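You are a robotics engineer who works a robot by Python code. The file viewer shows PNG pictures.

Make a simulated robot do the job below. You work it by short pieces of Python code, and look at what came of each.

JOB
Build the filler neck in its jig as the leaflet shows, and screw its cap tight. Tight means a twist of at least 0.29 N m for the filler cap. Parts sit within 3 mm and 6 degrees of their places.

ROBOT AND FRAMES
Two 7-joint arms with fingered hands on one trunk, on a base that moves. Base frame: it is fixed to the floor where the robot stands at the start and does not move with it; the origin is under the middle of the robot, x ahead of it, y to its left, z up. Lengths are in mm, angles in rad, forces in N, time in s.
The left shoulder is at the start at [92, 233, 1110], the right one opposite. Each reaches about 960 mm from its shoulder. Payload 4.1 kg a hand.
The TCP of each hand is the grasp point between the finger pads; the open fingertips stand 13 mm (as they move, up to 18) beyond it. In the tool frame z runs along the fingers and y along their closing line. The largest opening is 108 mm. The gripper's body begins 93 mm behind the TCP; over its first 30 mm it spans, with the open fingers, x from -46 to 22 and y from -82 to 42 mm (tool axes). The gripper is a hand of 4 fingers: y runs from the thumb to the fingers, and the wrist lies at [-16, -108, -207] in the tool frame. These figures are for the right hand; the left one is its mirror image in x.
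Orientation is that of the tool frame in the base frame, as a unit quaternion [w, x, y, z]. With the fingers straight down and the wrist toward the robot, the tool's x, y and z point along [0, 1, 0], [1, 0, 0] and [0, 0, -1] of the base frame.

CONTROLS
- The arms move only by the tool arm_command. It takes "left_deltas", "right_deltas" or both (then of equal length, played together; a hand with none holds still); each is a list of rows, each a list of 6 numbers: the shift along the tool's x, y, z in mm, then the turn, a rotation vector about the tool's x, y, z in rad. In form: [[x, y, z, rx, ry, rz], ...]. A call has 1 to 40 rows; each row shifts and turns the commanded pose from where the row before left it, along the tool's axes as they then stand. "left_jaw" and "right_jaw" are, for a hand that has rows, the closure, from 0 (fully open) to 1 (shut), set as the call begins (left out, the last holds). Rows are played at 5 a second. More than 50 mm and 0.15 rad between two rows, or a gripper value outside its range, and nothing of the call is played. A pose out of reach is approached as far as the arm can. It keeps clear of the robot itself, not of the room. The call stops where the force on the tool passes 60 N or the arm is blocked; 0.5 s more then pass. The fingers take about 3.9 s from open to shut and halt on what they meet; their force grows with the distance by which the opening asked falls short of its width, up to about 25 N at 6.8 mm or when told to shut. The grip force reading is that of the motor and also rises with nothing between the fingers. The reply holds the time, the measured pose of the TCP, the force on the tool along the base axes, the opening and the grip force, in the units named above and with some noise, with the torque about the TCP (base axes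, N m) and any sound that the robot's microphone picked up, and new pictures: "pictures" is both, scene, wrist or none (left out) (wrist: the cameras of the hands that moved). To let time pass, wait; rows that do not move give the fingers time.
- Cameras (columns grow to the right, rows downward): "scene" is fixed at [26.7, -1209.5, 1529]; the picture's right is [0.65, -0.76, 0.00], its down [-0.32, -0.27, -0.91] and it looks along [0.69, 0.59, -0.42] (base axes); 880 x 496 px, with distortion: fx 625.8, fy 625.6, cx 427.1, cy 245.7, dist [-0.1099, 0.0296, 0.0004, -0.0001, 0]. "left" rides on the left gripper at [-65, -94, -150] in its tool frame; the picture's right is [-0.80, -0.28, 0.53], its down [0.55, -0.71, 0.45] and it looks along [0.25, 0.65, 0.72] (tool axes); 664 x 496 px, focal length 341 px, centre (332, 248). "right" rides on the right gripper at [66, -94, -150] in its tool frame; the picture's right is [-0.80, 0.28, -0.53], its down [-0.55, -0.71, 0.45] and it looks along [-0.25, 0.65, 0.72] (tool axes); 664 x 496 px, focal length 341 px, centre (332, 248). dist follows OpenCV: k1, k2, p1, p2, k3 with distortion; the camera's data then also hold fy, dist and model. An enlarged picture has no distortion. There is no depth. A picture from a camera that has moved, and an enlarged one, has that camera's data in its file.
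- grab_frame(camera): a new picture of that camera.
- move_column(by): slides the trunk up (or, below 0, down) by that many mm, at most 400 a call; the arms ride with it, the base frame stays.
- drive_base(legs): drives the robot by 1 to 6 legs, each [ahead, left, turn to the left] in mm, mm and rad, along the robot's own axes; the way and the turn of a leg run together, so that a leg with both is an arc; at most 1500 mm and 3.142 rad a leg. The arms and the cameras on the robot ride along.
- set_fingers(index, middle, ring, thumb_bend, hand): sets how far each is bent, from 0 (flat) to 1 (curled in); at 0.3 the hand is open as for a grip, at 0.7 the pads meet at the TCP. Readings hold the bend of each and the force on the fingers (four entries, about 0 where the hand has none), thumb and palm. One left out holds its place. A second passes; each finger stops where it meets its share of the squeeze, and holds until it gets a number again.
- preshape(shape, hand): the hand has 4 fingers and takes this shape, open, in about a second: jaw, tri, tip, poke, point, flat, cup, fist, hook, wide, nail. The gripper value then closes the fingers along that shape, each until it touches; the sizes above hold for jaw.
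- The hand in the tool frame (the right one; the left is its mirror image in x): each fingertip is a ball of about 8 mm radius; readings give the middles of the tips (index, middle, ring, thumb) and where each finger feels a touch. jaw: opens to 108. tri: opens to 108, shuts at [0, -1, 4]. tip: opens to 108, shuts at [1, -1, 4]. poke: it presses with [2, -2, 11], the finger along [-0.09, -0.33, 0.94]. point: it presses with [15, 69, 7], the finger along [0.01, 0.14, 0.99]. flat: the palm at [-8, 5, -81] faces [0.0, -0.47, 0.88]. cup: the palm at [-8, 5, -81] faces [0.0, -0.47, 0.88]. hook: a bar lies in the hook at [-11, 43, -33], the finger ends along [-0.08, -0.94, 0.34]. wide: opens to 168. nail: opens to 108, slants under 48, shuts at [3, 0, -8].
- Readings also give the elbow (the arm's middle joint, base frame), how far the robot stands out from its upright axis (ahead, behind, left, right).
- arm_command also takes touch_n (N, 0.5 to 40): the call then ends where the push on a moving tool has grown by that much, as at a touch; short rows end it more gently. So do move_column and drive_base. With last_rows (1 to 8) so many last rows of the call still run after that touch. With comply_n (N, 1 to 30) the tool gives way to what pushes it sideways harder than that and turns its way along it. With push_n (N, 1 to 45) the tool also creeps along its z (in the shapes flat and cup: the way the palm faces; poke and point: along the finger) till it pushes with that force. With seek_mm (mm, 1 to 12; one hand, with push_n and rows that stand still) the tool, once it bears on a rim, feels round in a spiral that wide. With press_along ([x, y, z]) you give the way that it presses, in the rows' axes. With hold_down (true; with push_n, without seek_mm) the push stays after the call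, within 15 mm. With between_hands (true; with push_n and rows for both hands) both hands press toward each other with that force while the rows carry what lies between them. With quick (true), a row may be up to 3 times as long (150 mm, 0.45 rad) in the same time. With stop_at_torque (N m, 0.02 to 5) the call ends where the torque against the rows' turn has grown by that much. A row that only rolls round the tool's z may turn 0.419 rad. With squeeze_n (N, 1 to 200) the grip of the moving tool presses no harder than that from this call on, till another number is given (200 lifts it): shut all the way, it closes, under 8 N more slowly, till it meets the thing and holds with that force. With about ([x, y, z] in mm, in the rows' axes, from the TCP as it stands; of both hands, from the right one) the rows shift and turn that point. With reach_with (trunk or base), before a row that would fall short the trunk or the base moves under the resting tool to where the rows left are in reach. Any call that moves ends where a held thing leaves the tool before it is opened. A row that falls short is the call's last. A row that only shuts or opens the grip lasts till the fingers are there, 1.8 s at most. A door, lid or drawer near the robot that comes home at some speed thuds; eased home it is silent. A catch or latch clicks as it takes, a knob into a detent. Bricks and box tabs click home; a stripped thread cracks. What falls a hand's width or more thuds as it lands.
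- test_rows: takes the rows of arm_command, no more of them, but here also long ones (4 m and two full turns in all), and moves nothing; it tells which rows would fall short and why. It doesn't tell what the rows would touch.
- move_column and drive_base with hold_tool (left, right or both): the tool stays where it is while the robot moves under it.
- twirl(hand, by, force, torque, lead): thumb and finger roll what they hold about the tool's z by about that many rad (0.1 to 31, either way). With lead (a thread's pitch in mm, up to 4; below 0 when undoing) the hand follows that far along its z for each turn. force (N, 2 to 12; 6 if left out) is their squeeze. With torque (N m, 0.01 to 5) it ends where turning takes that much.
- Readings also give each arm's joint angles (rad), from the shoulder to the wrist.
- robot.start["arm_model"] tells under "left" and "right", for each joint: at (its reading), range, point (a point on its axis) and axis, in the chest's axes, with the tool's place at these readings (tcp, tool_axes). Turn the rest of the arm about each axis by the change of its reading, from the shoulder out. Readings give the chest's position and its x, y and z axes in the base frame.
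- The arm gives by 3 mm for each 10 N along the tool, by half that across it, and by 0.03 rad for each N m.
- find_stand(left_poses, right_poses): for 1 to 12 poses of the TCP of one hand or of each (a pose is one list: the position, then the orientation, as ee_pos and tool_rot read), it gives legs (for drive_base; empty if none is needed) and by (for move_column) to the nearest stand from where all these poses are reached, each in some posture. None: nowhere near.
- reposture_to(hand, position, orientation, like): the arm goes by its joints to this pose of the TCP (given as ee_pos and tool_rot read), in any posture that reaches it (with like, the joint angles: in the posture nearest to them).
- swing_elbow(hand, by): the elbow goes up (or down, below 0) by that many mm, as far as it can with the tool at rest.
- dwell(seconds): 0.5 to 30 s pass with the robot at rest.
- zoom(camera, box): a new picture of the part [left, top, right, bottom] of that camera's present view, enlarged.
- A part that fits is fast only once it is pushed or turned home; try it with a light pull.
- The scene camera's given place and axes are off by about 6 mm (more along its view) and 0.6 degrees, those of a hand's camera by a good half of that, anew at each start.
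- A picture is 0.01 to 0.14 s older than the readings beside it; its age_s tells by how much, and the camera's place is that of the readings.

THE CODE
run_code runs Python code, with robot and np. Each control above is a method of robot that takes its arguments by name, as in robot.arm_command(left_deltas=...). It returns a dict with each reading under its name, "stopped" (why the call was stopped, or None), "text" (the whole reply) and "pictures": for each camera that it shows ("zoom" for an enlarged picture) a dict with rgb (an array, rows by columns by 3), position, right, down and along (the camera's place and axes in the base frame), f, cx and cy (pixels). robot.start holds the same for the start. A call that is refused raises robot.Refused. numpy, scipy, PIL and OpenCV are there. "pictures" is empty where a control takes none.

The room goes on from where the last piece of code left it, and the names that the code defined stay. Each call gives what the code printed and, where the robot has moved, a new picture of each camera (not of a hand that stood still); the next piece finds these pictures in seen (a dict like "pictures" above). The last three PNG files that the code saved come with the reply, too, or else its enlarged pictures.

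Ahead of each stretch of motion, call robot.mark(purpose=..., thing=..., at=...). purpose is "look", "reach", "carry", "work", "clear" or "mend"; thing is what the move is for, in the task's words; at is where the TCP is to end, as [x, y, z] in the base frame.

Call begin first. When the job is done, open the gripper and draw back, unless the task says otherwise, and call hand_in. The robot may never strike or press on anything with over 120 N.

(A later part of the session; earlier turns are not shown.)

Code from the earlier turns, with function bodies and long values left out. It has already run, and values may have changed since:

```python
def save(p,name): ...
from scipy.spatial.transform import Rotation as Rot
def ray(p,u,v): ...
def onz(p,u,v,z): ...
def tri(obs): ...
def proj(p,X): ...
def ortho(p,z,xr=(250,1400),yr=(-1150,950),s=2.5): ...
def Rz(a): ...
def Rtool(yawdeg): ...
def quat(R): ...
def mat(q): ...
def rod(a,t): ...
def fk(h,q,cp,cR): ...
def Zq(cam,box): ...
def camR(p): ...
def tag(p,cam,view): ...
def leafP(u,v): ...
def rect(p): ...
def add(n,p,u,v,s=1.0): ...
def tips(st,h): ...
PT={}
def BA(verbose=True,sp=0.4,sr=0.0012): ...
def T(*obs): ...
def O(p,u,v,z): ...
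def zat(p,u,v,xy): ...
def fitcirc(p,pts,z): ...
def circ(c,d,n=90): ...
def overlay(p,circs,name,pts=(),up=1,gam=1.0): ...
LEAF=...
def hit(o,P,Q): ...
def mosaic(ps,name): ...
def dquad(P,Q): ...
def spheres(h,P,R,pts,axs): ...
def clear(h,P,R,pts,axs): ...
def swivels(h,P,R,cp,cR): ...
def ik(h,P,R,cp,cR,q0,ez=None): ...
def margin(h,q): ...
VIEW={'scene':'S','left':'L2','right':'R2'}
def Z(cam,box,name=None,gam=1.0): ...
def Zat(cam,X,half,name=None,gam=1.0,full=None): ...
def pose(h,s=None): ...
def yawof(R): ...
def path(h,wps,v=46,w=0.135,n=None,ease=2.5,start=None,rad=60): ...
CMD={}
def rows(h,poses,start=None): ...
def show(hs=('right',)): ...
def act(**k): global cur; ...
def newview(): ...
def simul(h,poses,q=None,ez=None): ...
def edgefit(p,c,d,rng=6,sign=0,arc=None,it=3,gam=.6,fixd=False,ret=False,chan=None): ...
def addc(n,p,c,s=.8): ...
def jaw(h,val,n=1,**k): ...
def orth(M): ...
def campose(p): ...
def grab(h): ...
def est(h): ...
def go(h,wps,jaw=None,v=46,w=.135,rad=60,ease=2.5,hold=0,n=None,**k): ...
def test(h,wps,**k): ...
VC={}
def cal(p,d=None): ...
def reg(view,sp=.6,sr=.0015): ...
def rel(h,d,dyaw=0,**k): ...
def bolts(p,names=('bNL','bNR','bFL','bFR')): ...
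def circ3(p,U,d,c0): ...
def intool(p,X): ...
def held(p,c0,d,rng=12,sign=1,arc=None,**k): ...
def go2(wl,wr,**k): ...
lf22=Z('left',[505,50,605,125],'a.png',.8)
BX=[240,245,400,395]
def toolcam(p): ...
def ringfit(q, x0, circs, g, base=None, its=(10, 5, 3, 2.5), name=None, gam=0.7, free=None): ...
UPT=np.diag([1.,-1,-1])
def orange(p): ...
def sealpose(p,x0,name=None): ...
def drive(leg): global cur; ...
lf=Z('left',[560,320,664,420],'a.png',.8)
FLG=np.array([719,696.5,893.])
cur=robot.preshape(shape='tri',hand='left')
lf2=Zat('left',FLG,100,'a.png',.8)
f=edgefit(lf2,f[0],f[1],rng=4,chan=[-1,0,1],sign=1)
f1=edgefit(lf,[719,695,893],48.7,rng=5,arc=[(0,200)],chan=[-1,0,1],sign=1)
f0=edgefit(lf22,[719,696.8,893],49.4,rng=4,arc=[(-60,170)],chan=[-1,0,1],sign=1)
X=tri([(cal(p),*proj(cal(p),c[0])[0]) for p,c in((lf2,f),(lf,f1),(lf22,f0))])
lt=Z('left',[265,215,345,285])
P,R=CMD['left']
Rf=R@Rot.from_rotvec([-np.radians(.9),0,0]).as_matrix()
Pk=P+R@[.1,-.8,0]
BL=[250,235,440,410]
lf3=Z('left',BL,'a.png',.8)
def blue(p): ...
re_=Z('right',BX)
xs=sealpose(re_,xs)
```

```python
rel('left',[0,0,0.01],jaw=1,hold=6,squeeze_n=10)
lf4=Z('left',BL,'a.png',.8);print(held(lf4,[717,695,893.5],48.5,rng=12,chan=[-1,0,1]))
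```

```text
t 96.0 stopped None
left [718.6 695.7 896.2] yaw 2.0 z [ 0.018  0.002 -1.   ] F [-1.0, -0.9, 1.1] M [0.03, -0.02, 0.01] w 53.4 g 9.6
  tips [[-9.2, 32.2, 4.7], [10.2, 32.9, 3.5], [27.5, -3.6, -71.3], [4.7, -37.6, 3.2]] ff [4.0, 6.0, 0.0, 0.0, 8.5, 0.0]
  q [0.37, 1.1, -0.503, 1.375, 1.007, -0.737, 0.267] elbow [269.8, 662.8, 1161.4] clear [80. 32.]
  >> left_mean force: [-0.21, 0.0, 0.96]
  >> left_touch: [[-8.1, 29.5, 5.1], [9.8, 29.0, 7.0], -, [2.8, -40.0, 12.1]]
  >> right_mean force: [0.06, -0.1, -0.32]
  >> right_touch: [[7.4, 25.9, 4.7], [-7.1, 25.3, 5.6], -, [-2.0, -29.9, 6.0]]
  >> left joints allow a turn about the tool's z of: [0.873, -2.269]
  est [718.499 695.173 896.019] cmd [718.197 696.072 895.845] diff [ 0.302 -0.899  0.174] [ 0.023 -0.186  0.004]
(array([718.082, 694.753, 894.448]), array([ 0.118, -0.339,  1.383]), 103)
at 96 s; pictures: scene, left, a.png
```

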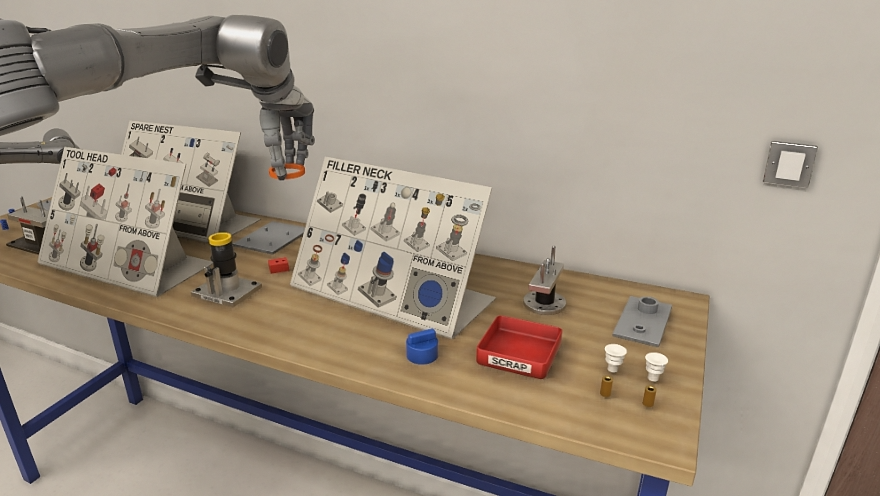

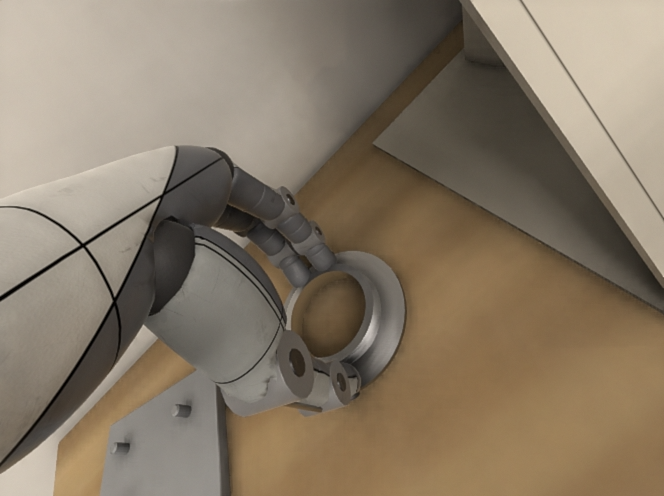

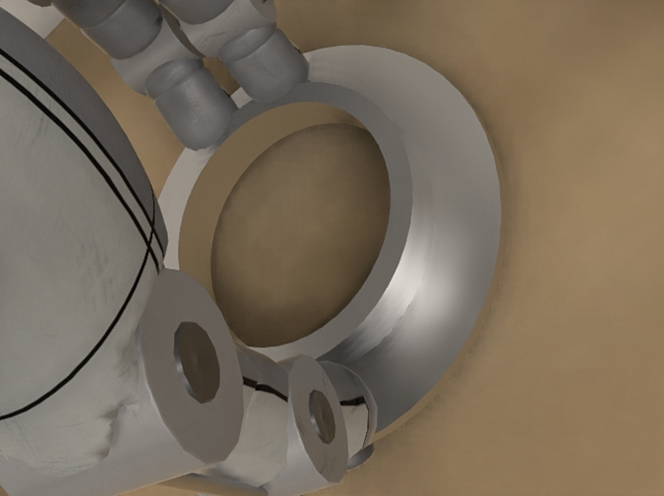

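```python
robot.mark(purpose='carry',thing='flange ring',at=[645,-79,982])
FLA=[(49.2,0,[(-60,100)],1),(49.2,-10.8,[(120,230)],1),(84,-10.8,[(-20,80)],-1),(84,-8.6,[(95,125)],-1)]
def flpose(p,x0,name=None):
    x,n=ringfit(toolcam(p),x0,[(49.2,0,[(-50,270)],1),(84,-8.6,[(-10,125)],-1)],blue(p),UPT,name=name);print('t',cur['t'],'flange in tool',x[:3],'tilt',np.degrees(x[3:]),n);return x
xf=flpose(lf4,[1,1,3.5,0,0],'b.png')
rel('left',[0,0,30],v=6,ease=1.5,hold=2)
lf5=Z('left',BL);xf=flpose(lf5,xf,'a.png')
```

```text
t 96.0 flange in tool [0.779 0.51  2.717] tilt [1.42  0.386] 179/228
t 98.1 stopped None
left [719.1 694.2 925.7] yaw 2.0 z [ 0.02  0.   -1.  ] F [0.7, -0.2, -1.8] M [0.02, 0.0, -0.05] w 53.5 g 10.1
  tips [[-9.2, 32.2, 4.7], [10.2, 32.9, 3.5], [27.5, -3.6, -71.3], [4.7, -37.6, 3.2]] ff [4.3, 4.8, 0.0, 0.0, 8.5, 0.0]
  q [0.374, 1.143, -0.482, 1.431, 1.026, -0.782, 0.291] elbow [264.0, 670.9, 1178.2] clear [77. 31.]
  >> left_mean force: [0.02, 0.01, -1.04]
  >> left_touch: [[-8.1, 28.9, 5.3], [9.3, 27.9, 4.6], -, [2.9, -40.9, 11.5]]
  >> right_mean force: [-0.02, -0.21, -0.01]
  >> right_touch: [[8.2, 26.1, 5.6], [-8.3, 24.6, 5.1], -, [-2.1, -30.1, 4.9]]
  >> left joints allow a turn about the tool's z of: [1.047, -2.269]
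  est [719.039 695.242 925.493] cmd [718.197 696.072 925.845] diff [ 0.842 -0.83  -0.352] [-0.014 -0.15   0.011]
t 98.1 flange in tool [0.759 0.488 2.549] tilt [1.696 0.948] 179/228
at 98 s; pictures: scene, left, b.png, a.png
```

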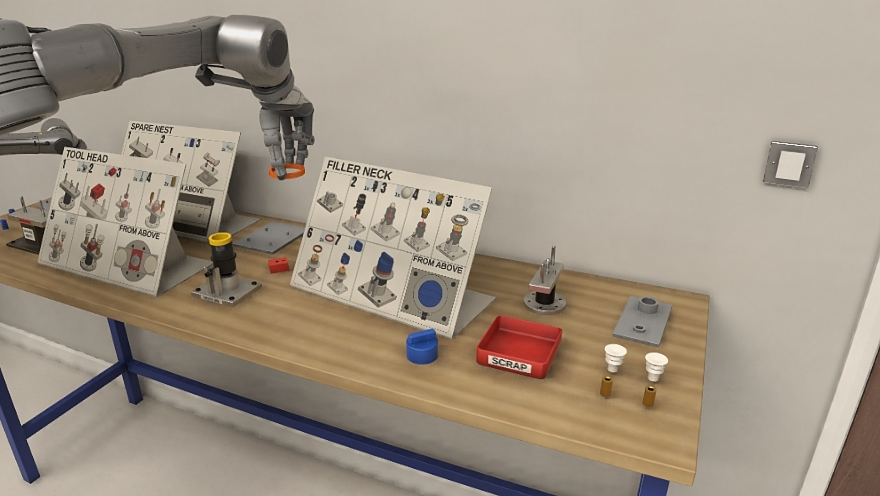

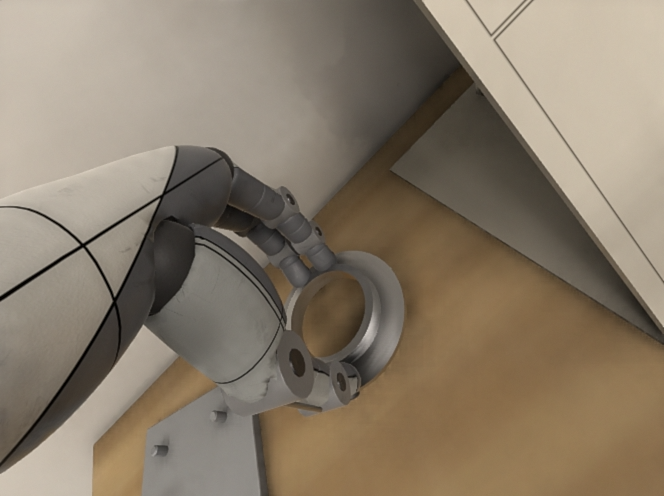

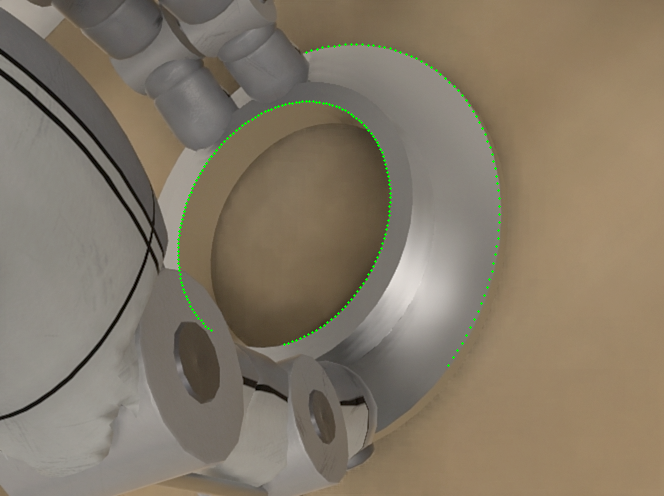

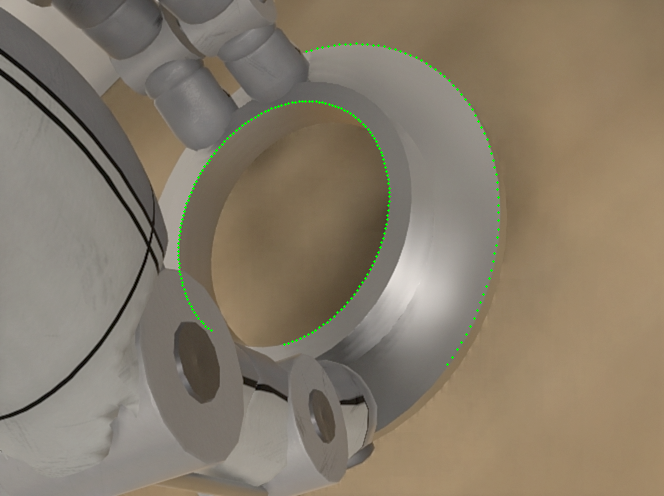

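```python
Rg=campose(lf4)[1]@UPT@Rot.from_rotvec(np.radians([-.28,-.56,0])).as_matrix()@UPT
RF=lambda yw: Rz(np.radians(yw-2))@Rg
sj30=Z('scene',[185,222,275,310],'b.png',.7);rj30=Z('right',[10,105,165,250]);print(bolts(rj30),reg(rj30['view'],2,.003))
TOP=np.array([645.3,-78.9,1012.]);print(edgefit(rj30,TOP,35.72,sign=1,rng=6),edgefit(sj30,TOP,35.72,sign=1,rng=4))
tg=TOP-RF(-25)@[.8,.5,0]
wl=[([716,697,1060],RF(2)),([670,670,1230],RF(0)),([630,300,1235],RF(-10)),([tg[0],tg[1],1225],RF(-25)),([tg[0],tg[1],1040],RF(-25))]
ps=test('left',wl,v=38,ease=3.5);simul('left',ps[::3]+ps[-1:]+[(np.array([tg[0],tg[1],980.]),RF(-25))])
print([round(float(min(dquad(circ(p-[0,0,14],84,16),Q).min() for Q in LEAF))) for p,R in ps])
```

```text
[('bNL', [4.1, -3.2], np.float64(1.18)), ('bNR', [4.1, -3.6], np.float64(1.14)), ('bFL', 'rej', np.float64(1.95)), ('bFR', [3.6, -3.4], np.float64(1.19))] ('R32', array([-0.79,  0.84, -0.21]), array([-0.07, -0.05, -0.01]), 0.2)
(array([ 645.244,  -78.498, 1012.   ]), 35.69, '120/120') (array([ 645.473,  -77.264, 1012.   ]), 35.82, '120/120')
35 every row is in reach
left fingertips at the last pose, as now bent (base frame): [[671.0, -103.0, 1036.0], [679.0, -86.0, 1036.0], [651.0, -55.0, 1110.0], [613.0, -62.0, 1035.0]]
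left [718. 696. 935.] e0 m1.07 [76. 30.] elb [ 267.  674. 1181.] [ 0.38  1.15 -0.48  1.44  1.03 -0.8   0.29]
left [ 716.  696. 1020.] e0 m0.95 [72. 32.] elb [ 260.  690. 1221.] [ 0.41  1.26 -0.4   1.56  1.1  -0.93  0.33]
left [ 697.  686. 1131.] e0 m0.81 [70. 53.] elb [ 245.  706. 1274.] [ 0.42  1.39 -0.27  1.71  1.21 -1.09  0.36]
left [ 668.  642. 1225.] e0 m0.64 [115.  94.] elb [ 233.  712. 1322.] [ 0.46  1.51 -0.17  1.87  1.33 -1.24  0.45]
left [ 655.  530. 1232.] e0 m0.39 [134. 140.] elb [ 262.  704. 1310.] [ 0.58  1.45 -0.24  2.12  1.24 -1.35  0.7 ]
left [ 643.  418. 1233.] e0 m0.22 [126. 186.] elb [ 319.  681. 1307.] [ 0.82  1.34 -0.46  2.29  1.17 -1.47  0.94]
left [ 632.  305. 1234.] e0 m0.13 [120. 230.] elb [ 394.  635. 1321.] [ 1.09  1.18 -0.74  2.38  1.11 -1.56  1.17]
left [ 634.  192. 1232.] e0 m0.18 [103. 262.] elb [ 465.  561. 1353.] [ 1.35  0.98 -1.02  2.33  1.06 -1.55  1.34]
left [ 638.   78. 1229.] e0 m0.33 [ 93. 291.] elb [ 513.  467. 1383.] [ 1.54  0.75 -1.19  2.18  1.04 -1.5   1.44]
left [ 643.  -35. 1225.] e0 m0.56 [135. 302.] elb [ 533.  366. 1408.] [ 1.68  0.51 -1.31  1.96  1.06 -1.4   1.45]
left [ 645.  -79. 1134.] e0 m0.67 [121. 308.] elb [ 539.  324. 1350.] [ 1.59  0.37 -1.43  1.85  0.88 -1.32  1.49]
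left [ 645.  -79. 1049.] e0 m0.72 [ 74. 312.] elb [ 536.  321. 1292.] [ 1.46  0.32 -1.53  1.79  0.72 -1.26  1.53]
left [ 645.  -79. 1040.] e0 m0.71 [ 69. 313.] elb [ 536.  321. 1286.] [ 1.44  0.31 -1.54  1.78  0.7  -1.25  1.53]
left [645. -79. 980.] e0 m0.67 [ 35. 322.] elb [ 527.  317. 1244.] [ 1.35  0.27 -1.6   1.71  0.6  -1.2   1.55]
[85, 79, 72, 65, 60, 60, 66, 79, 93, 104, 108, 117, 114, 100, 91, 83, 78, 75, 74, 74, 73, 72, 71, 70, 69, 68, 74, 93, 109, 111, 103, 97, 95, 94, 95]
at 98 s; pictures: scene, b.png
```

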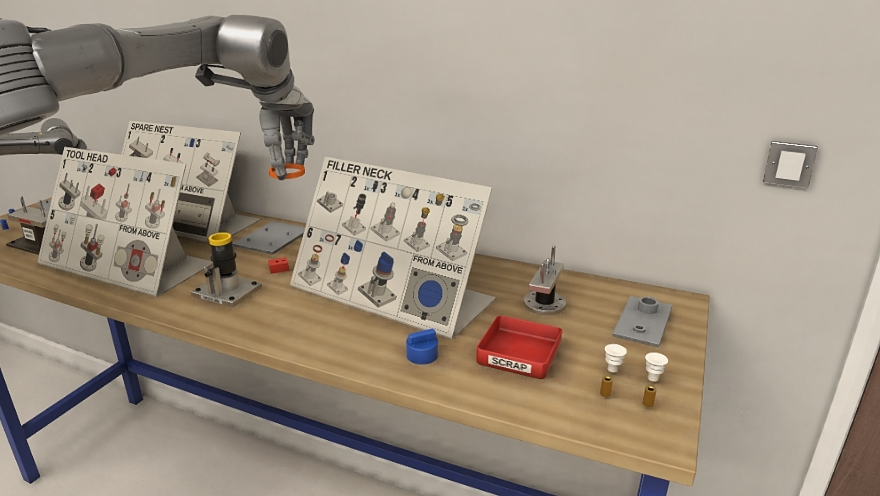

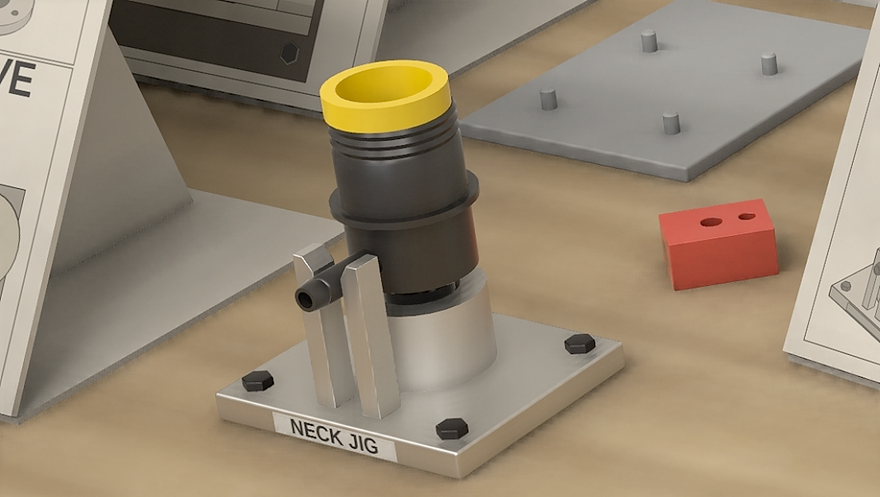

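```python
wl=[([716,697,1060],RF(2)),([670,670,1230],RF(0)),([635,300,1235],RF(-10)),([tg[0],tg[1],1225],RF(-25)),([tg[0],tg[1],1130],RF(-25))]
go('left',wl,v=38,ease=3.5)
simul('left',[(np.array([tg[0],tg[1],z]),RF(-25)) for z in(1085,1040,1010,980)])
re_=Z('right',BX);xs=sealpose(re_,xs)
```

```text
t 106.0 stopped None
left [ 646.2  -80.9 1125.9] yaw -25.2 z [ 0.02  -0.006 -1.   ] F [0.3, -0.6, -1.0] M [0.03, 0.02, -0.01] w 53.0 g 10.3
  tips [[-9.2, 32.2, 4.7], [10.2, 32.9, 3.5], [27.5, -3.6, -71.3], [4.7, -37.6, 3.2]] ff [4.4, 4.6, 0.0, 0.0, 8.3, 0.0]
  q [1.358, 0.284, -1.197, 1.848, 0.735, -1.531, 1.314] elbow [531.6, 316.9, 1261.1] clear [ 47. 318.]
  >> left_touch: [[-7.9, 28.7, 5.0], [9.2, 28.5, 4.9], -, [3.0, -40.6, 11.8]]
  >> right_touch: [[9.6, 26.3, 4.9], [-8.1, 24.5, 4.6], -, [-1.4, -29.8, 5.8]]
  >> left joints allow a turn about the tool's z of: [2.618, -1.745]
  est [ 645.019  -80.855 1125.809] cmd [ 644.509  -79.414 1130.   ] diff [ 0.51  -1.441 -4.191] [-0.178  0.308 -0.188]
left [ 645.  -79. 1085.] e0 m0.53 [ 27. 323.] elb [ 525.  318. 1234.] [ 1.3   0.27 -1.26  1.81  0.66 -1.48  1.32]
left [ 645.  -79. 1040.] e0 m0.59 [ 13. 330.] elb [ 517.  320. 1208.] [ 1.24  0.26 -1.32  1.78  0.59 -1.42  1.33]
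left [ 645.  -79. 1010.] e0 m0.63 [  7. 336.] elb [ 511.  320. 1192.] [ 1.2   0.24 -1.36  1.74  0.54 -1.38  1.34]
left [645. -79. 980.] e0 m0.63 [  5. 337.] elb [ 505.  319. 1176.] [ 1.16  0.23 -1.39  1.7   0.49 -1.33  1.34]
t 106.0 seal in tool [ 1.514 -2.498  5.219] tilt [-0.438  0.852] 172/300
at 106 s; pictures: scene, left, 266_zoom.png
```

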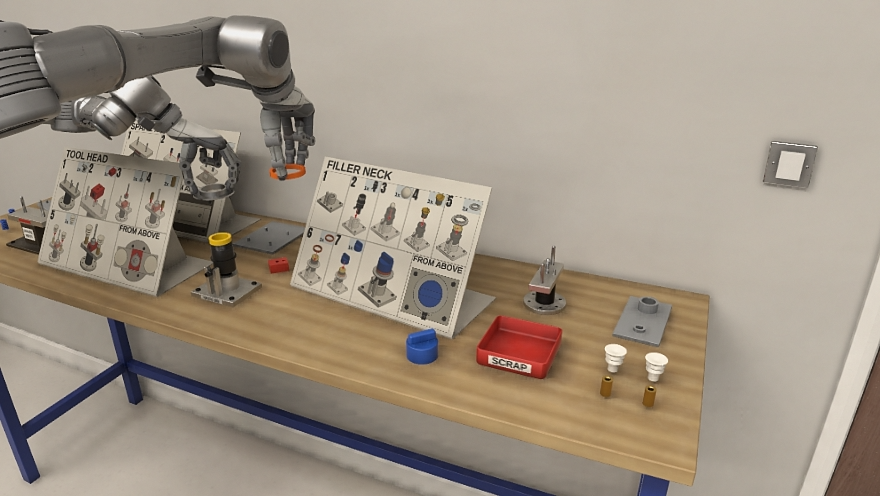

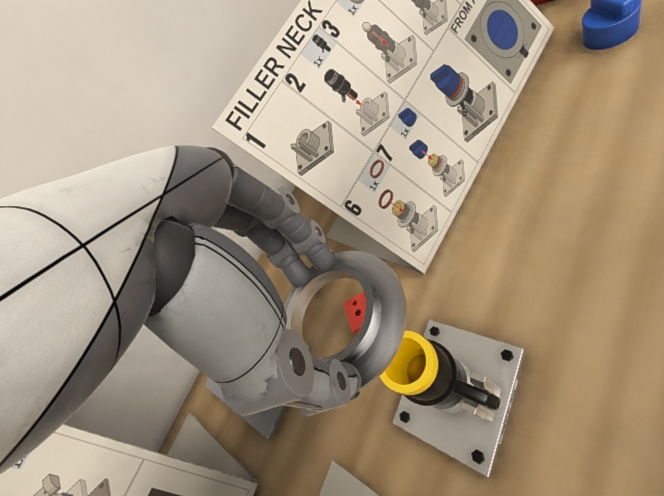

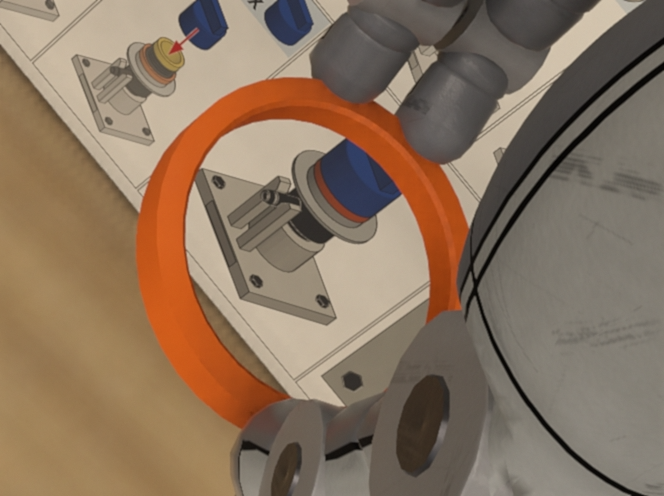

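```python
sx=Z('scene',[20,90,250,300],'c.png')
cur=robot.swing_elbow(hand='left',by=150);show(('left',));newview()
simul('left',[(np.array([tg[0],tg[1],z]),RF(-25)) for z in(1085,1040,1010,980)])
if cur['left_elbow'][2]>1380:
    go('left',[([tg[0],tg[1]+.5,1039],RF(-25))],v=25,hold=1)
    lj31=Z('left',[250,235,530,480],'a.png',.8);sj31=Z('scene',[180,195,270,310],'b.png',.7);rj31=Z('right',[10,75,165,250])
```

```text
t 107.3 stopped None
left [ 646.5  -81.2 1125.6] yaw -25.1 z [ 0.028  0.001 -1.   ] F [0.0, -1.0, -1.0] M [-0.03, 0.0, 0.03] w 53.0 g 10.0
  tips [[-9.2, 32.2, 4.7], [10.2, 32.9, 3.5], [27.5, -3.6, -71.3], [4.7, -37.6, 3.2]] ff [4.4, 4.7, 0.1, 0.0, 8.3, 0.0]
  q [1.759, 0.403, -1.63, 1.88, 0.939, -1.14, 1.642] elbow [535.0, 315.8, 1416.6] clear [119. 317.]
  >> left_touch: [[-7.9, 29.2, 4.8], [8.1, 28.0, 4.6], -, [2.7, -40.8, 11.7]]
  >> right_touch: [[9.0, 26.5, 5.0], [-7.9, 25.2, 5.4], -, [-2.2, -30.1, 5.0]]
left [ 645.  -79. 1085.] e0 m0.67 [100. 314.] elb [ 538.  311. 1383.] [ 1.69  0.37 -1.68  1.85  0.85 -1.12  1.67]
left [ 645.  -79. 1040.] e0 m0.70 [ 89. 313.] elb [ 539.  307. 1350.] [ 1.62  0.33 -1.72  1.81  0.76 -1.1   1.7 ]
left [ 645.  -79. 1010.] e0 m0.71 [ 79. 314.] elb [ 539.  304. 1328.] [ 1.57  0.31 -1.75  1.77  0.71 -1.08  1.72]
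left [645. -79. 980.] e0 m0.69 [ 70. 317.] elb [ 537.  301. 1306.] [ 1.52  0.28 -1.78  1.73  0.65 -1.06  1.73]
t 109.2 stopped None
left [ 644.4  -80.8 1035.6] yaw -25.2 z [ 0.028  0.001 -1.   ] F [-0.2, 0.1, -1.4] M [0.03, 0.0, 0.0] w 53.0 g 10.1
  tips [[-9.2, 32.2, 4.7], [10.2, 32.9, 3.5], [27.5, -3.6, -71.3], [4.7, -37.6, 3.2]] ff [4.4, 4.6, 0.1, 0.0, 8.3, 0.1]
  q [1.616, 0.332, -1.728, 1.819, 0.752, -1.107, 1.709] elbow [539.7, 306.7, 1349.9] clear [ 89. 313.]
  >> left_touch: [[-8.3, 29.1, 5.3], [9.7, 28.2, 5.4], -, [3.1, -40.9, 12.3]]
  >> right_touch: [[8.4, 25.5, 5.7], [-8.4, 23.7, 4.9], -, [-1.5, -29.5, 5.5]]
  >> left joints allow a turn about the tool's z of: [0.873, -1.92]
  est [ 643.87   -80.654 1035.487] cmd [ 644.509  -78.914 1039.   ] diff [-0.638 -1.741 -3.513] [ 0.253 -0.075 -0.202]
at 109 s; pictures: scene, left, c.png, a.png, b.png
```

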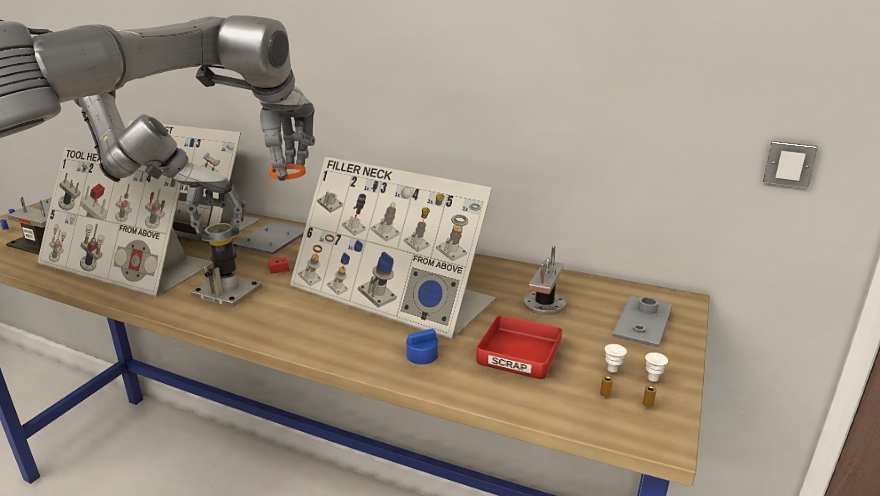

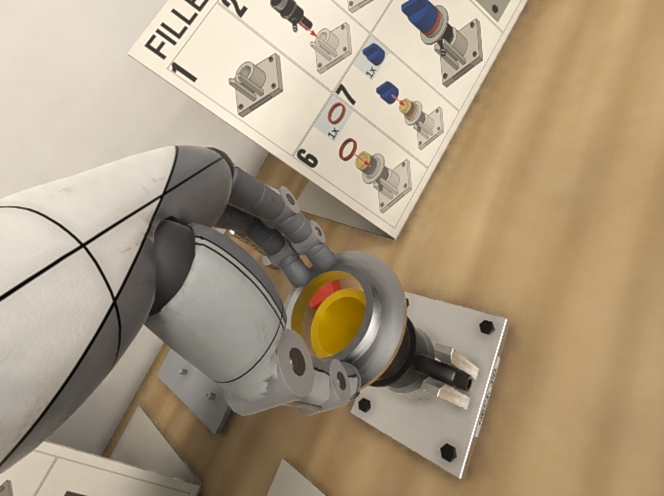

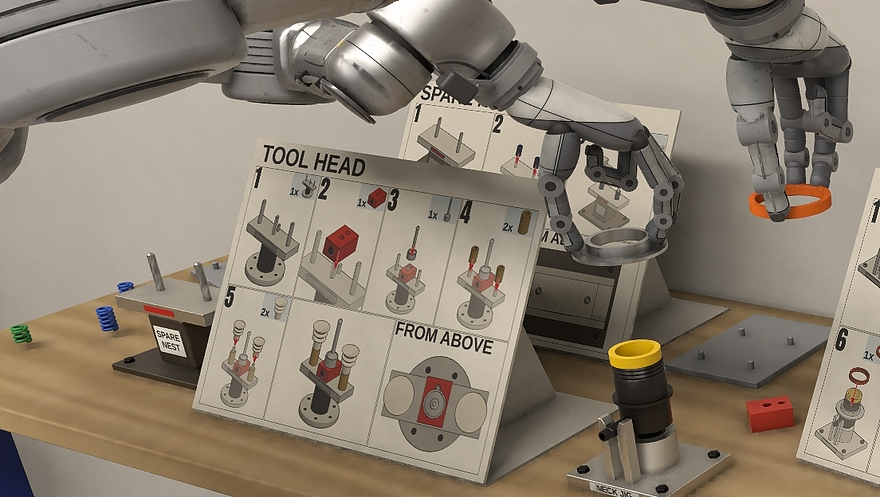

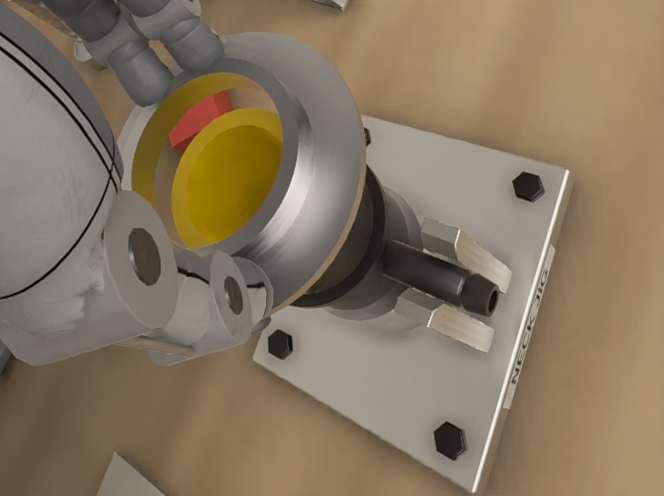

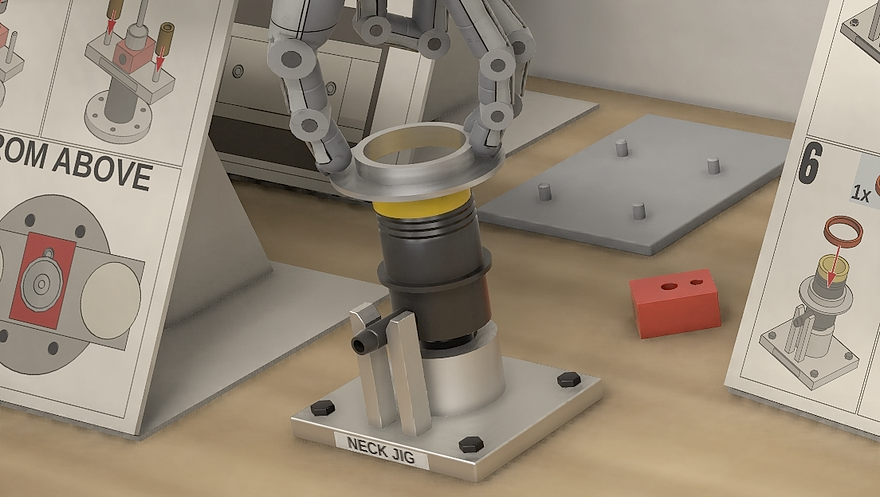

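```python
PT['top']=TOP=np.array([645.3,-78.7,1012.])
sj30['view']='S30';c=edgefit(sj30,TOP,35.72,sign=1,rng=4)[0];addc('top',sj30,c,.5);print(bolts(sj30),reg('S30',2,.003));VIEW['scene']='S30'
print(bolts(lj31),reg(lj31['view'],2,.003));print(bolts(rj31),reg(rj31['view'],2,.003))
lf6=Z('left',BL);sf6=Z('scene',[185,208,255,252]);rf6=Zat('right',TOP+[0,0,15],45)
def gray(p): return ((p['rgb']/255.)**.7).mean(2)
def edgefitc(p,c,d,arc,rng=6,**k):
    q=cal(p);dc=q['position']-np.array(c);a0=np.degrees(np.arctan2(dc[1],dc[0]));return edgefit(p,c,d,rng=rng,arc=[(a0+u,a0+v) for u,v in arc],**k)
print('strainer through bore',edgefitc(lf6,TOP,35.72,[(110,250)],sign=1,fixd=True),edgefitc(lf6,TOP,46.9,[(140,230)],chan=[0,1,-1],sign=-1,fixd=True))
xf=flpose(lf6,xf);Pc,Rc_=campose(cal(lf6,VC[lf6['view']]));c0=Pc+Rc_@xf[:3];print('left only',c0,Rc_@UPT@Rot.from_rotvec([*xf[3:],0]).apply([0,0,1]))
overlay(lf6,[(c0,49.2),(TOP,35.72)],'a.png');overlay(sf6,[(c0,49.2),(c0-[0,0,8.6],84)],'b.png');overlay(rf6,[(c0,49.2),(c0-[0,0,8.6],84)],'c.png')
```

```text
[('bNL', [-1.0, -0.1], np.float64(1.29)), ('bNR', 'rej', np.float64(1.31)), ('bFL', 'rej', np.float64(3.64)), ('bFR', [-0.7, -0.5], np.float64(1.3))] ('S30', array([-0.01,  0.29,  0.8 ]), array([-0.02,  0.01,  0.07]), 0.5)
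[('bNL', [-1.5, 3.3], np.float64(1.14)), ('bNR', [-0.6, 3.3], np.float64(1.18)), ('bFL', [-0.8, 2.8], np.float64(1.21)), ('bFR', 'rej', np.float64(0.26))] ('L35', array([ 0.34, -1.03, -0.06]), array([ 0.02, -0.01, -0.05]), 0.4)
[('bNL', [1.5, 0.0], np.float64(1.16)), ('bNR', [0.9, -0.6], np.float64(1.11)), ('bFL', 'rej', np.float64(3.45)), ('bFR', [0.9, -0.3], np.float64(1.16))] ('R35', array([ 0.03,  0.19, -0.34]), array([-0.  , -0.03, -0.  ]), 0.2)
strainer through bore (array([ 645.422,  -78.904, 1012.   ]), 35.72, '70/70') (array([ 645.454,  -79.035, 1012.   ]), 46.9, '36/45')
t 109.2 flange in tool [0.639 0.552 2.71 ] tilt [1.522 0.369] 206/228
left only [ 644.393  -81.245 1033.032] [-0.    -0.008  1.   ]
at 109 s; pictures: a.png, b.png, c.png
```

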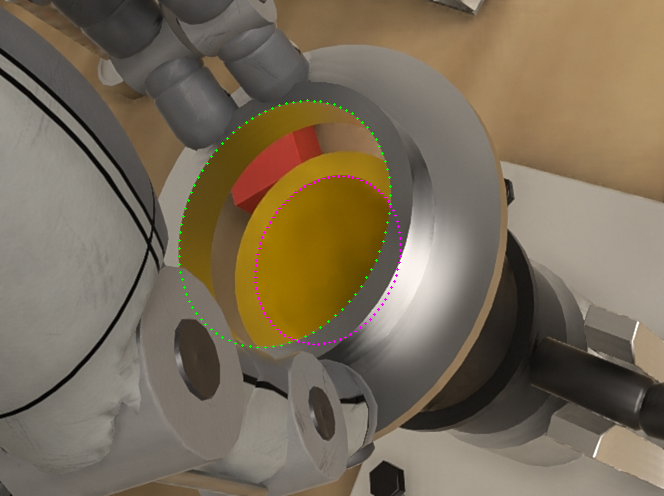

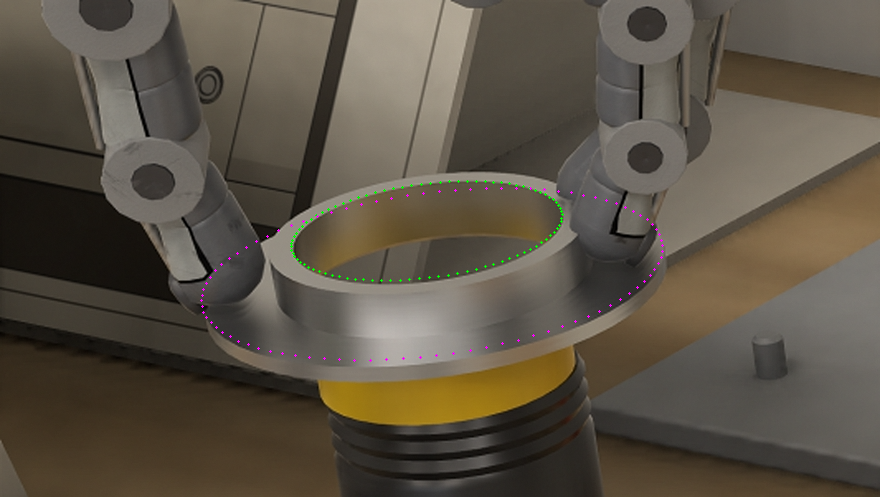

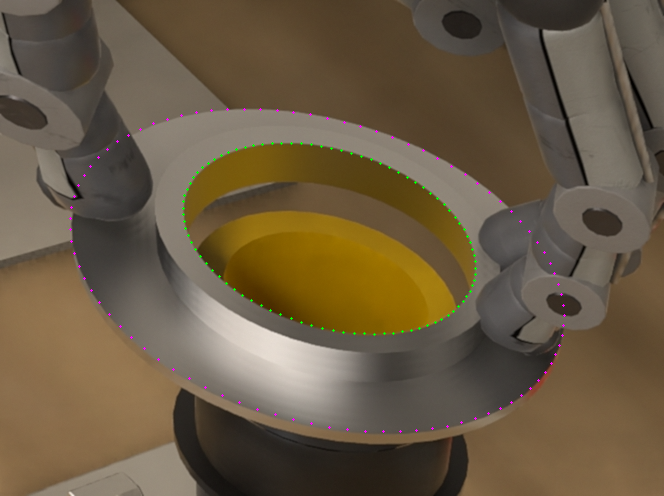

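```python
def flworld(name=None):
    global xf
    a=Z('left',[250,235,550,496]);bolts(a);rg=reg(a['view'],2,.003);p=Z('left',BL);xf=flpose(p,xf,name)
    Pc,Rc_=campose(cal(p,VC[p['view']]));c=Pc+Rc_@xf[:3];n=Rc_@UPT@Rot.from_rotvec([*xf[3:],0]).apply([0,0,1]);print(rg,'flange',c,n);return p,c,n
P,R=CMD['left']
go('left',[(P+[1.1,2.0,-5.5],Rot.from_rotvec([-.006,0,0]).as_matrix()@R)],v=3,ease=.5,hold=2)
p,c,n=flworld('a.png');print(edgefitc(p,TOP,35.72,[(110,250)],sign=1,fixd=True))
sf=Z('scene',[185,208,255,252]);overlay(sf,[(c,49.2),(c-[0,0,8.6],84)],'b.png')
```

```text
t 110.5 stopped None
left [ 644.5  -77.9 1032.4] yaw -25.1 z [ 0.025 -0.01  -1.   ] F [-0.1, -0.6, -1.4] M [-0.02, -0.01, 0.03] w 53.0 g 10.3
  tips [[-9.2, 32.2, 4.7], [10.2, 32.9, 3.5], [27.5, -3.6, -71.3], [4.7, -37.6, 3.2]] ff [4.3, 4.5, 0.1, 0.0, 8.2, 0.0]
  q [1.6, 0.34, -1.728, 1.822, 0.733, -1.098, 1.714] elbow [542.5, 313.5, 1345.4] clear [ 85. 311.]
  >> left_mean force: [0.04, -0.09, -1.37]
  >> left_touch: [[-7.5, 28.6, 5.5], [8.8, 28.0, 4.9], -, [3.5, -41.2, 11.5]]
  >> right_mean force: [0.06, 0.06, 0.14]
  >> right_touch: [[9.9, 26.1, 5.2], [-8.1, 24.7, 4.3], -, [-2.1, -30.2, 5.0]]
  >> left joints allow a turn about the tool's z of: [0.873, -1.92]
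  est [ 644.257  -77.702 1031.749] cmd [ 645.609  -76.914 1033.5  ] diff [-1.352 -0.788 -1.751] [-0.089  0.077 -0.16 ]
t 110.5 flange in tool [0.678 0.529 2.711] tilt [1.49  0.474] 199/228
('L36', array([ 0.57, -1.42, -0.24]), array([ 0.04,  0.  , -0.03]), 0.3) flange [ 644.953  -78.724 1028.95 ] [0.003 0.006 1.   ]
(array([ 645.378,  -78.779, 1012.   ]), 35.72, '68/70')
at 110 s; pictures: scene, left, a.png, b.png
```

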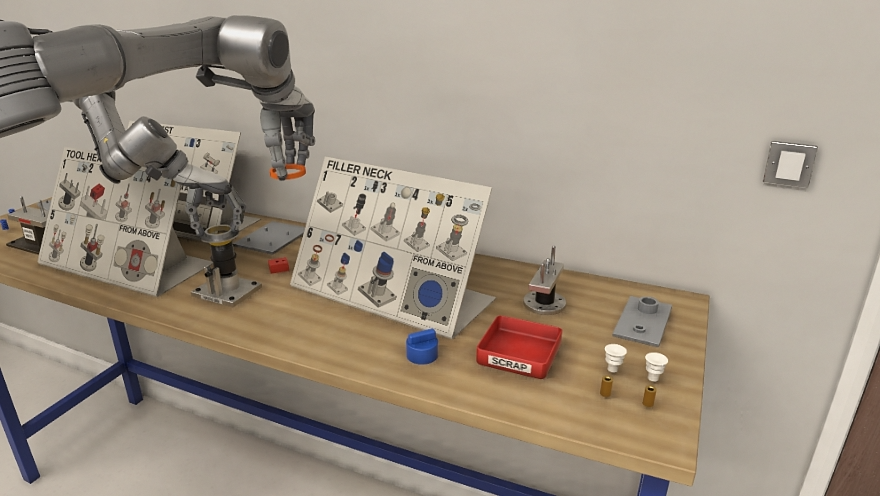

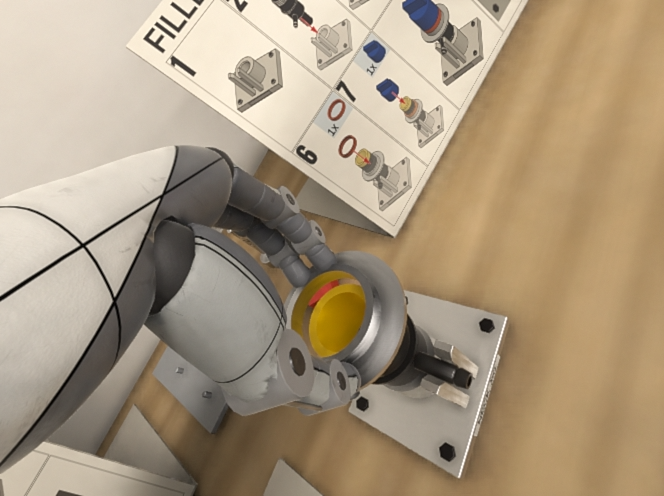

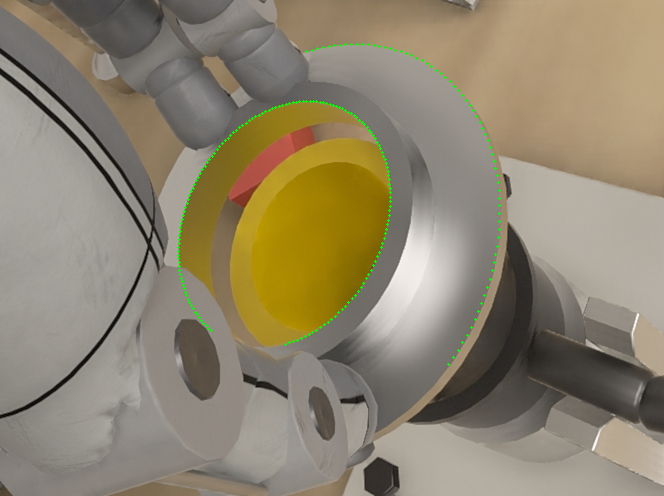

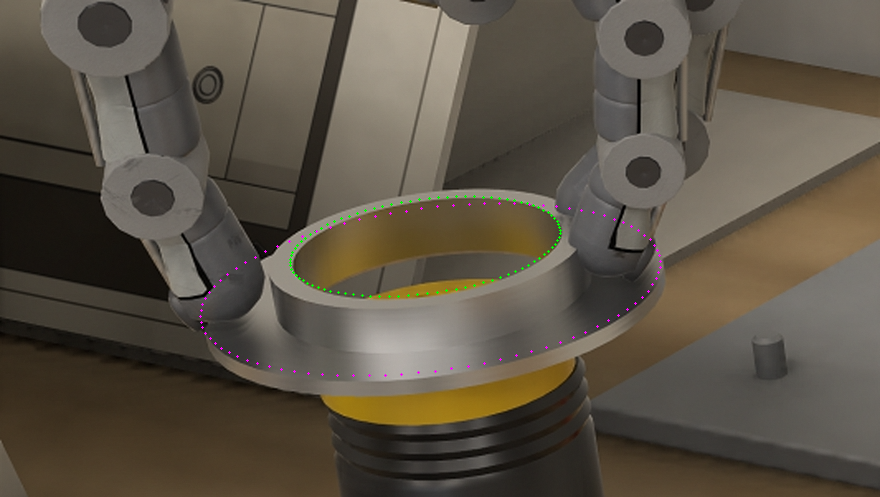

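```python
P,R=CMD['left'];Pk=P+[.6,-.2,0]
go('left',[(Pk+[0,0,-2],R),(Pk+[0,0,-55],R)],v=3,rad=1,ease=1.5,touch_n=3.5)
if cur['stopped']: CMD['left']=(np.array([Pk[0],Pk[1],CMD['left'][0][2]]),R)
p,c,n=flworld('a.png')
sf=Z('scene',[180,205,270,310]);overlay(sf,[(c,49.2),(c-[0,0,8.6],84)],'b.png',gam=.8)
```

```text
t 115.0 stopped stopped in row 20 (left hand): the force on the tool changed by as much as was asked; the commanded pose now lies on the row's line, as far along as the tool got
left [646.7 -77.8 981.1] yaw -25.2 z [ 0.025 -0.01  -1.   ] F [0.8, 0.0, -0.2] M [0.0, 0.01, 0.01] w 53.0 g 9.4
  tips [[-9.3, 32.7, 4.1], [10.2, 32.9, 3.5], [27.5, -3.6, -71.3], [4.7, -37.6, 3.2]] ff [4.6, 4.2, 0.1, 0.0, 9.0, 0.0]
  q [1.518, 0.298, -1.777, 1.752, 0.642, -1.068, 1.735] elbow [537.1, 309.2, 1305.6] clear [ 68. 314.]
  >> left_touch: [[-9.8, 28.5, 5.0], [9.2, 28.3, 5.3], -, [3.2, -40.2, 11.3]]
  >> right_touch: [[8.7, 26.7, 4.8], [-8.3, 25.6, 5.6], -, [-1.7, -30.1, 5.8]]
  >> left joints allow a turn about the tool's z of: [2.269, -1.745]
  >> stopped in row 20 (left hand): the force on the tool changed by as much as was asked; the commanded pose now lies on the row's line, as far along as the tool got
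  est [646.087 -78.214 980.361] cmd [646.087 -78.214 980.361] diff [0. 0. 0.] [0. 0. 0.]
t 115.0 flange in tool [-0.201 -1.091 -0.499] tilt [ 1.931 -1.075] 122/228
('L37', array([-0.07, -0.71, -0.72]), array([ 0.01, -0.01, -0.03]), 0.3) flange [644.211 -78.837 980.968] [-0.003 -0.021  1.   ]
at 115 s; pictures: scene, left, a.png, b.png
```

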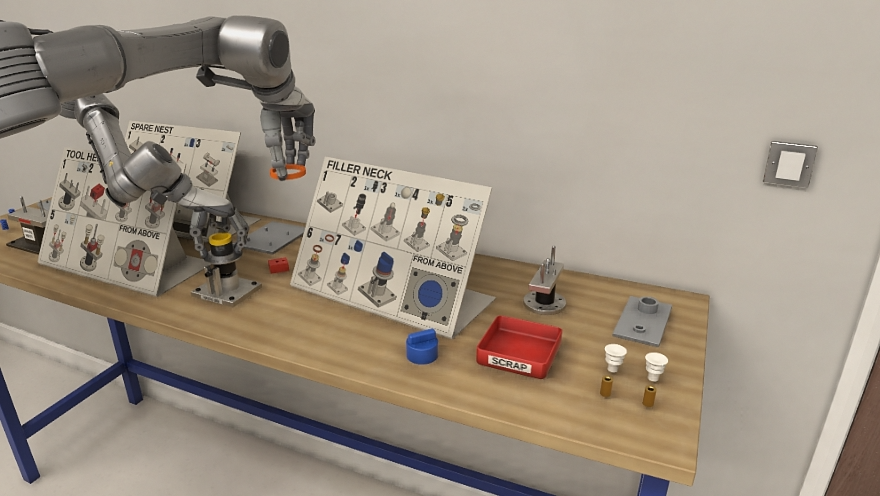

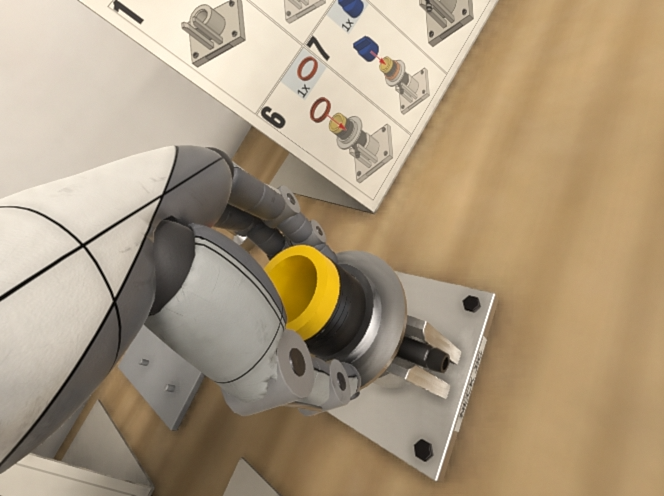

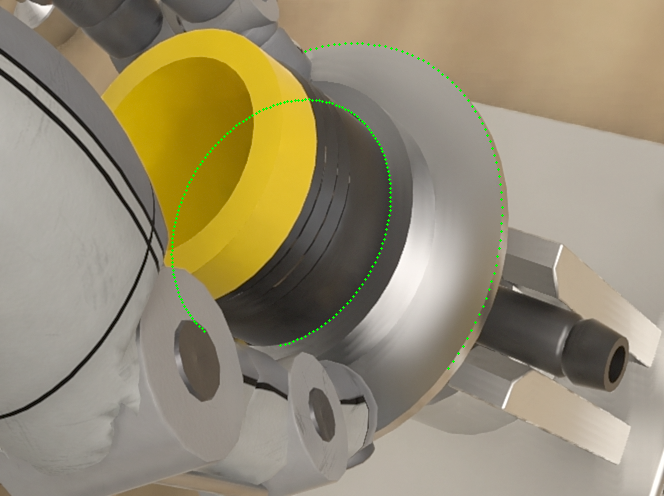

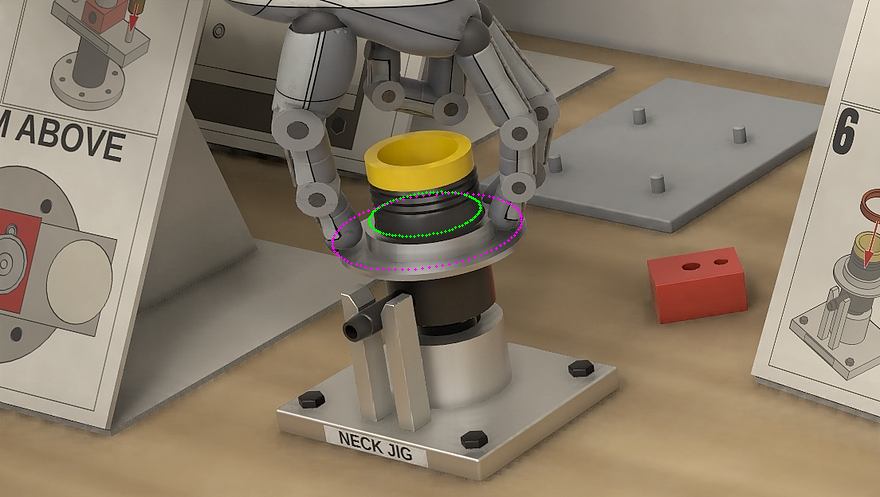

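```python
robot.mark(purpose='clear',thing='flange ring',at=[545,200,1260])
jaw('left',0.27,n=1);newview()
re_=Z('right',BX);xs=sealpose(re_,xs)
a=Z('right',[10,75,165,250]);bolts(a);print(reg(a['view'],2,.003))
Pc,Rc_=campose(cal(re_,VC[re_['view']]));c=Pc+Rc_@xs[:3];print(c,Rc_@UPT@Rot.from_rotvec([*xs[3:],0]).apply([0,0,1]))
ss=Zat('scene',c,22);x,n=ringfit(cal(ss),[*c,0,0],[(59,0,[(90,270)],-1),(59,-8,[(-90,90)],-1),(49,-.9,[(-50,50)],1),(49,-7.1,[(130,230)],1)],orange(ss),name='a.png',its=(14,7,4,3));nn_=Rot.from_rotvec([*x[3:],0]).apply([0,0,1]);print(x[:3],nn_,n)
NS=Rc_.T@nn_;print('normal in tool',NS)
sf=Z('scene',[180,205,270,310],'b.png',.8)
```

```text
t 116.8 stopped None
left [646.2 -77.5 982.4] yaw -25.1 z [ 0.025 -0.01  -1.   ] F [-0.3, 0.7, 0.2] M [-0.01, 0.0, 0.02] w 79.5 g 0.0
  tips [[-9.6, 46.5, 4.0], [9.6, 47.2, 4.2], [26.4, -7.9, -60.3], [4.8, -47.1, 3.0]] ff [0.0, 0.1, 0.1, 0.0, 0.1, 0.0]
  q [1.518, 0.298, -1.777, 1.754, 0.641, -1.068, 1.735] elbow [539.8, 306.6, 1303.9] clear [ 68. 314.]
  >> left_mean force: [0.07, 0.04, -0.54]
  >> right_mean force: [-0.14, -0.08, -0.11]
  >> right_touch: [[8.9, 26.5, 4.6], [-7.1, 25.8, 5.0], -, [-2.0, -29.2, 6.2]]
  >> left joints allow a turn about the tool's z of: [2.269, -1.745]
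t 116.8 seal in tool [ 1.426 -2.273  5.416] tilt [-0.21 -0.14] 172/300
('R38', array([ 0.02,  0.2 , -0.31]), array([-0.  , -0.02, -0.  ]), 0.2)
[ 611.403 -395.111 1233.318] [-0.012 -0.011  1.   ]
[ 612.753 -393.135 1232.246] [ 0.001 -0.015  1.   ] 123/280
normal in tool [-0.013  0.006 -1.   ]
at 117 s; pictures: scene, left, a.png, b.png
```

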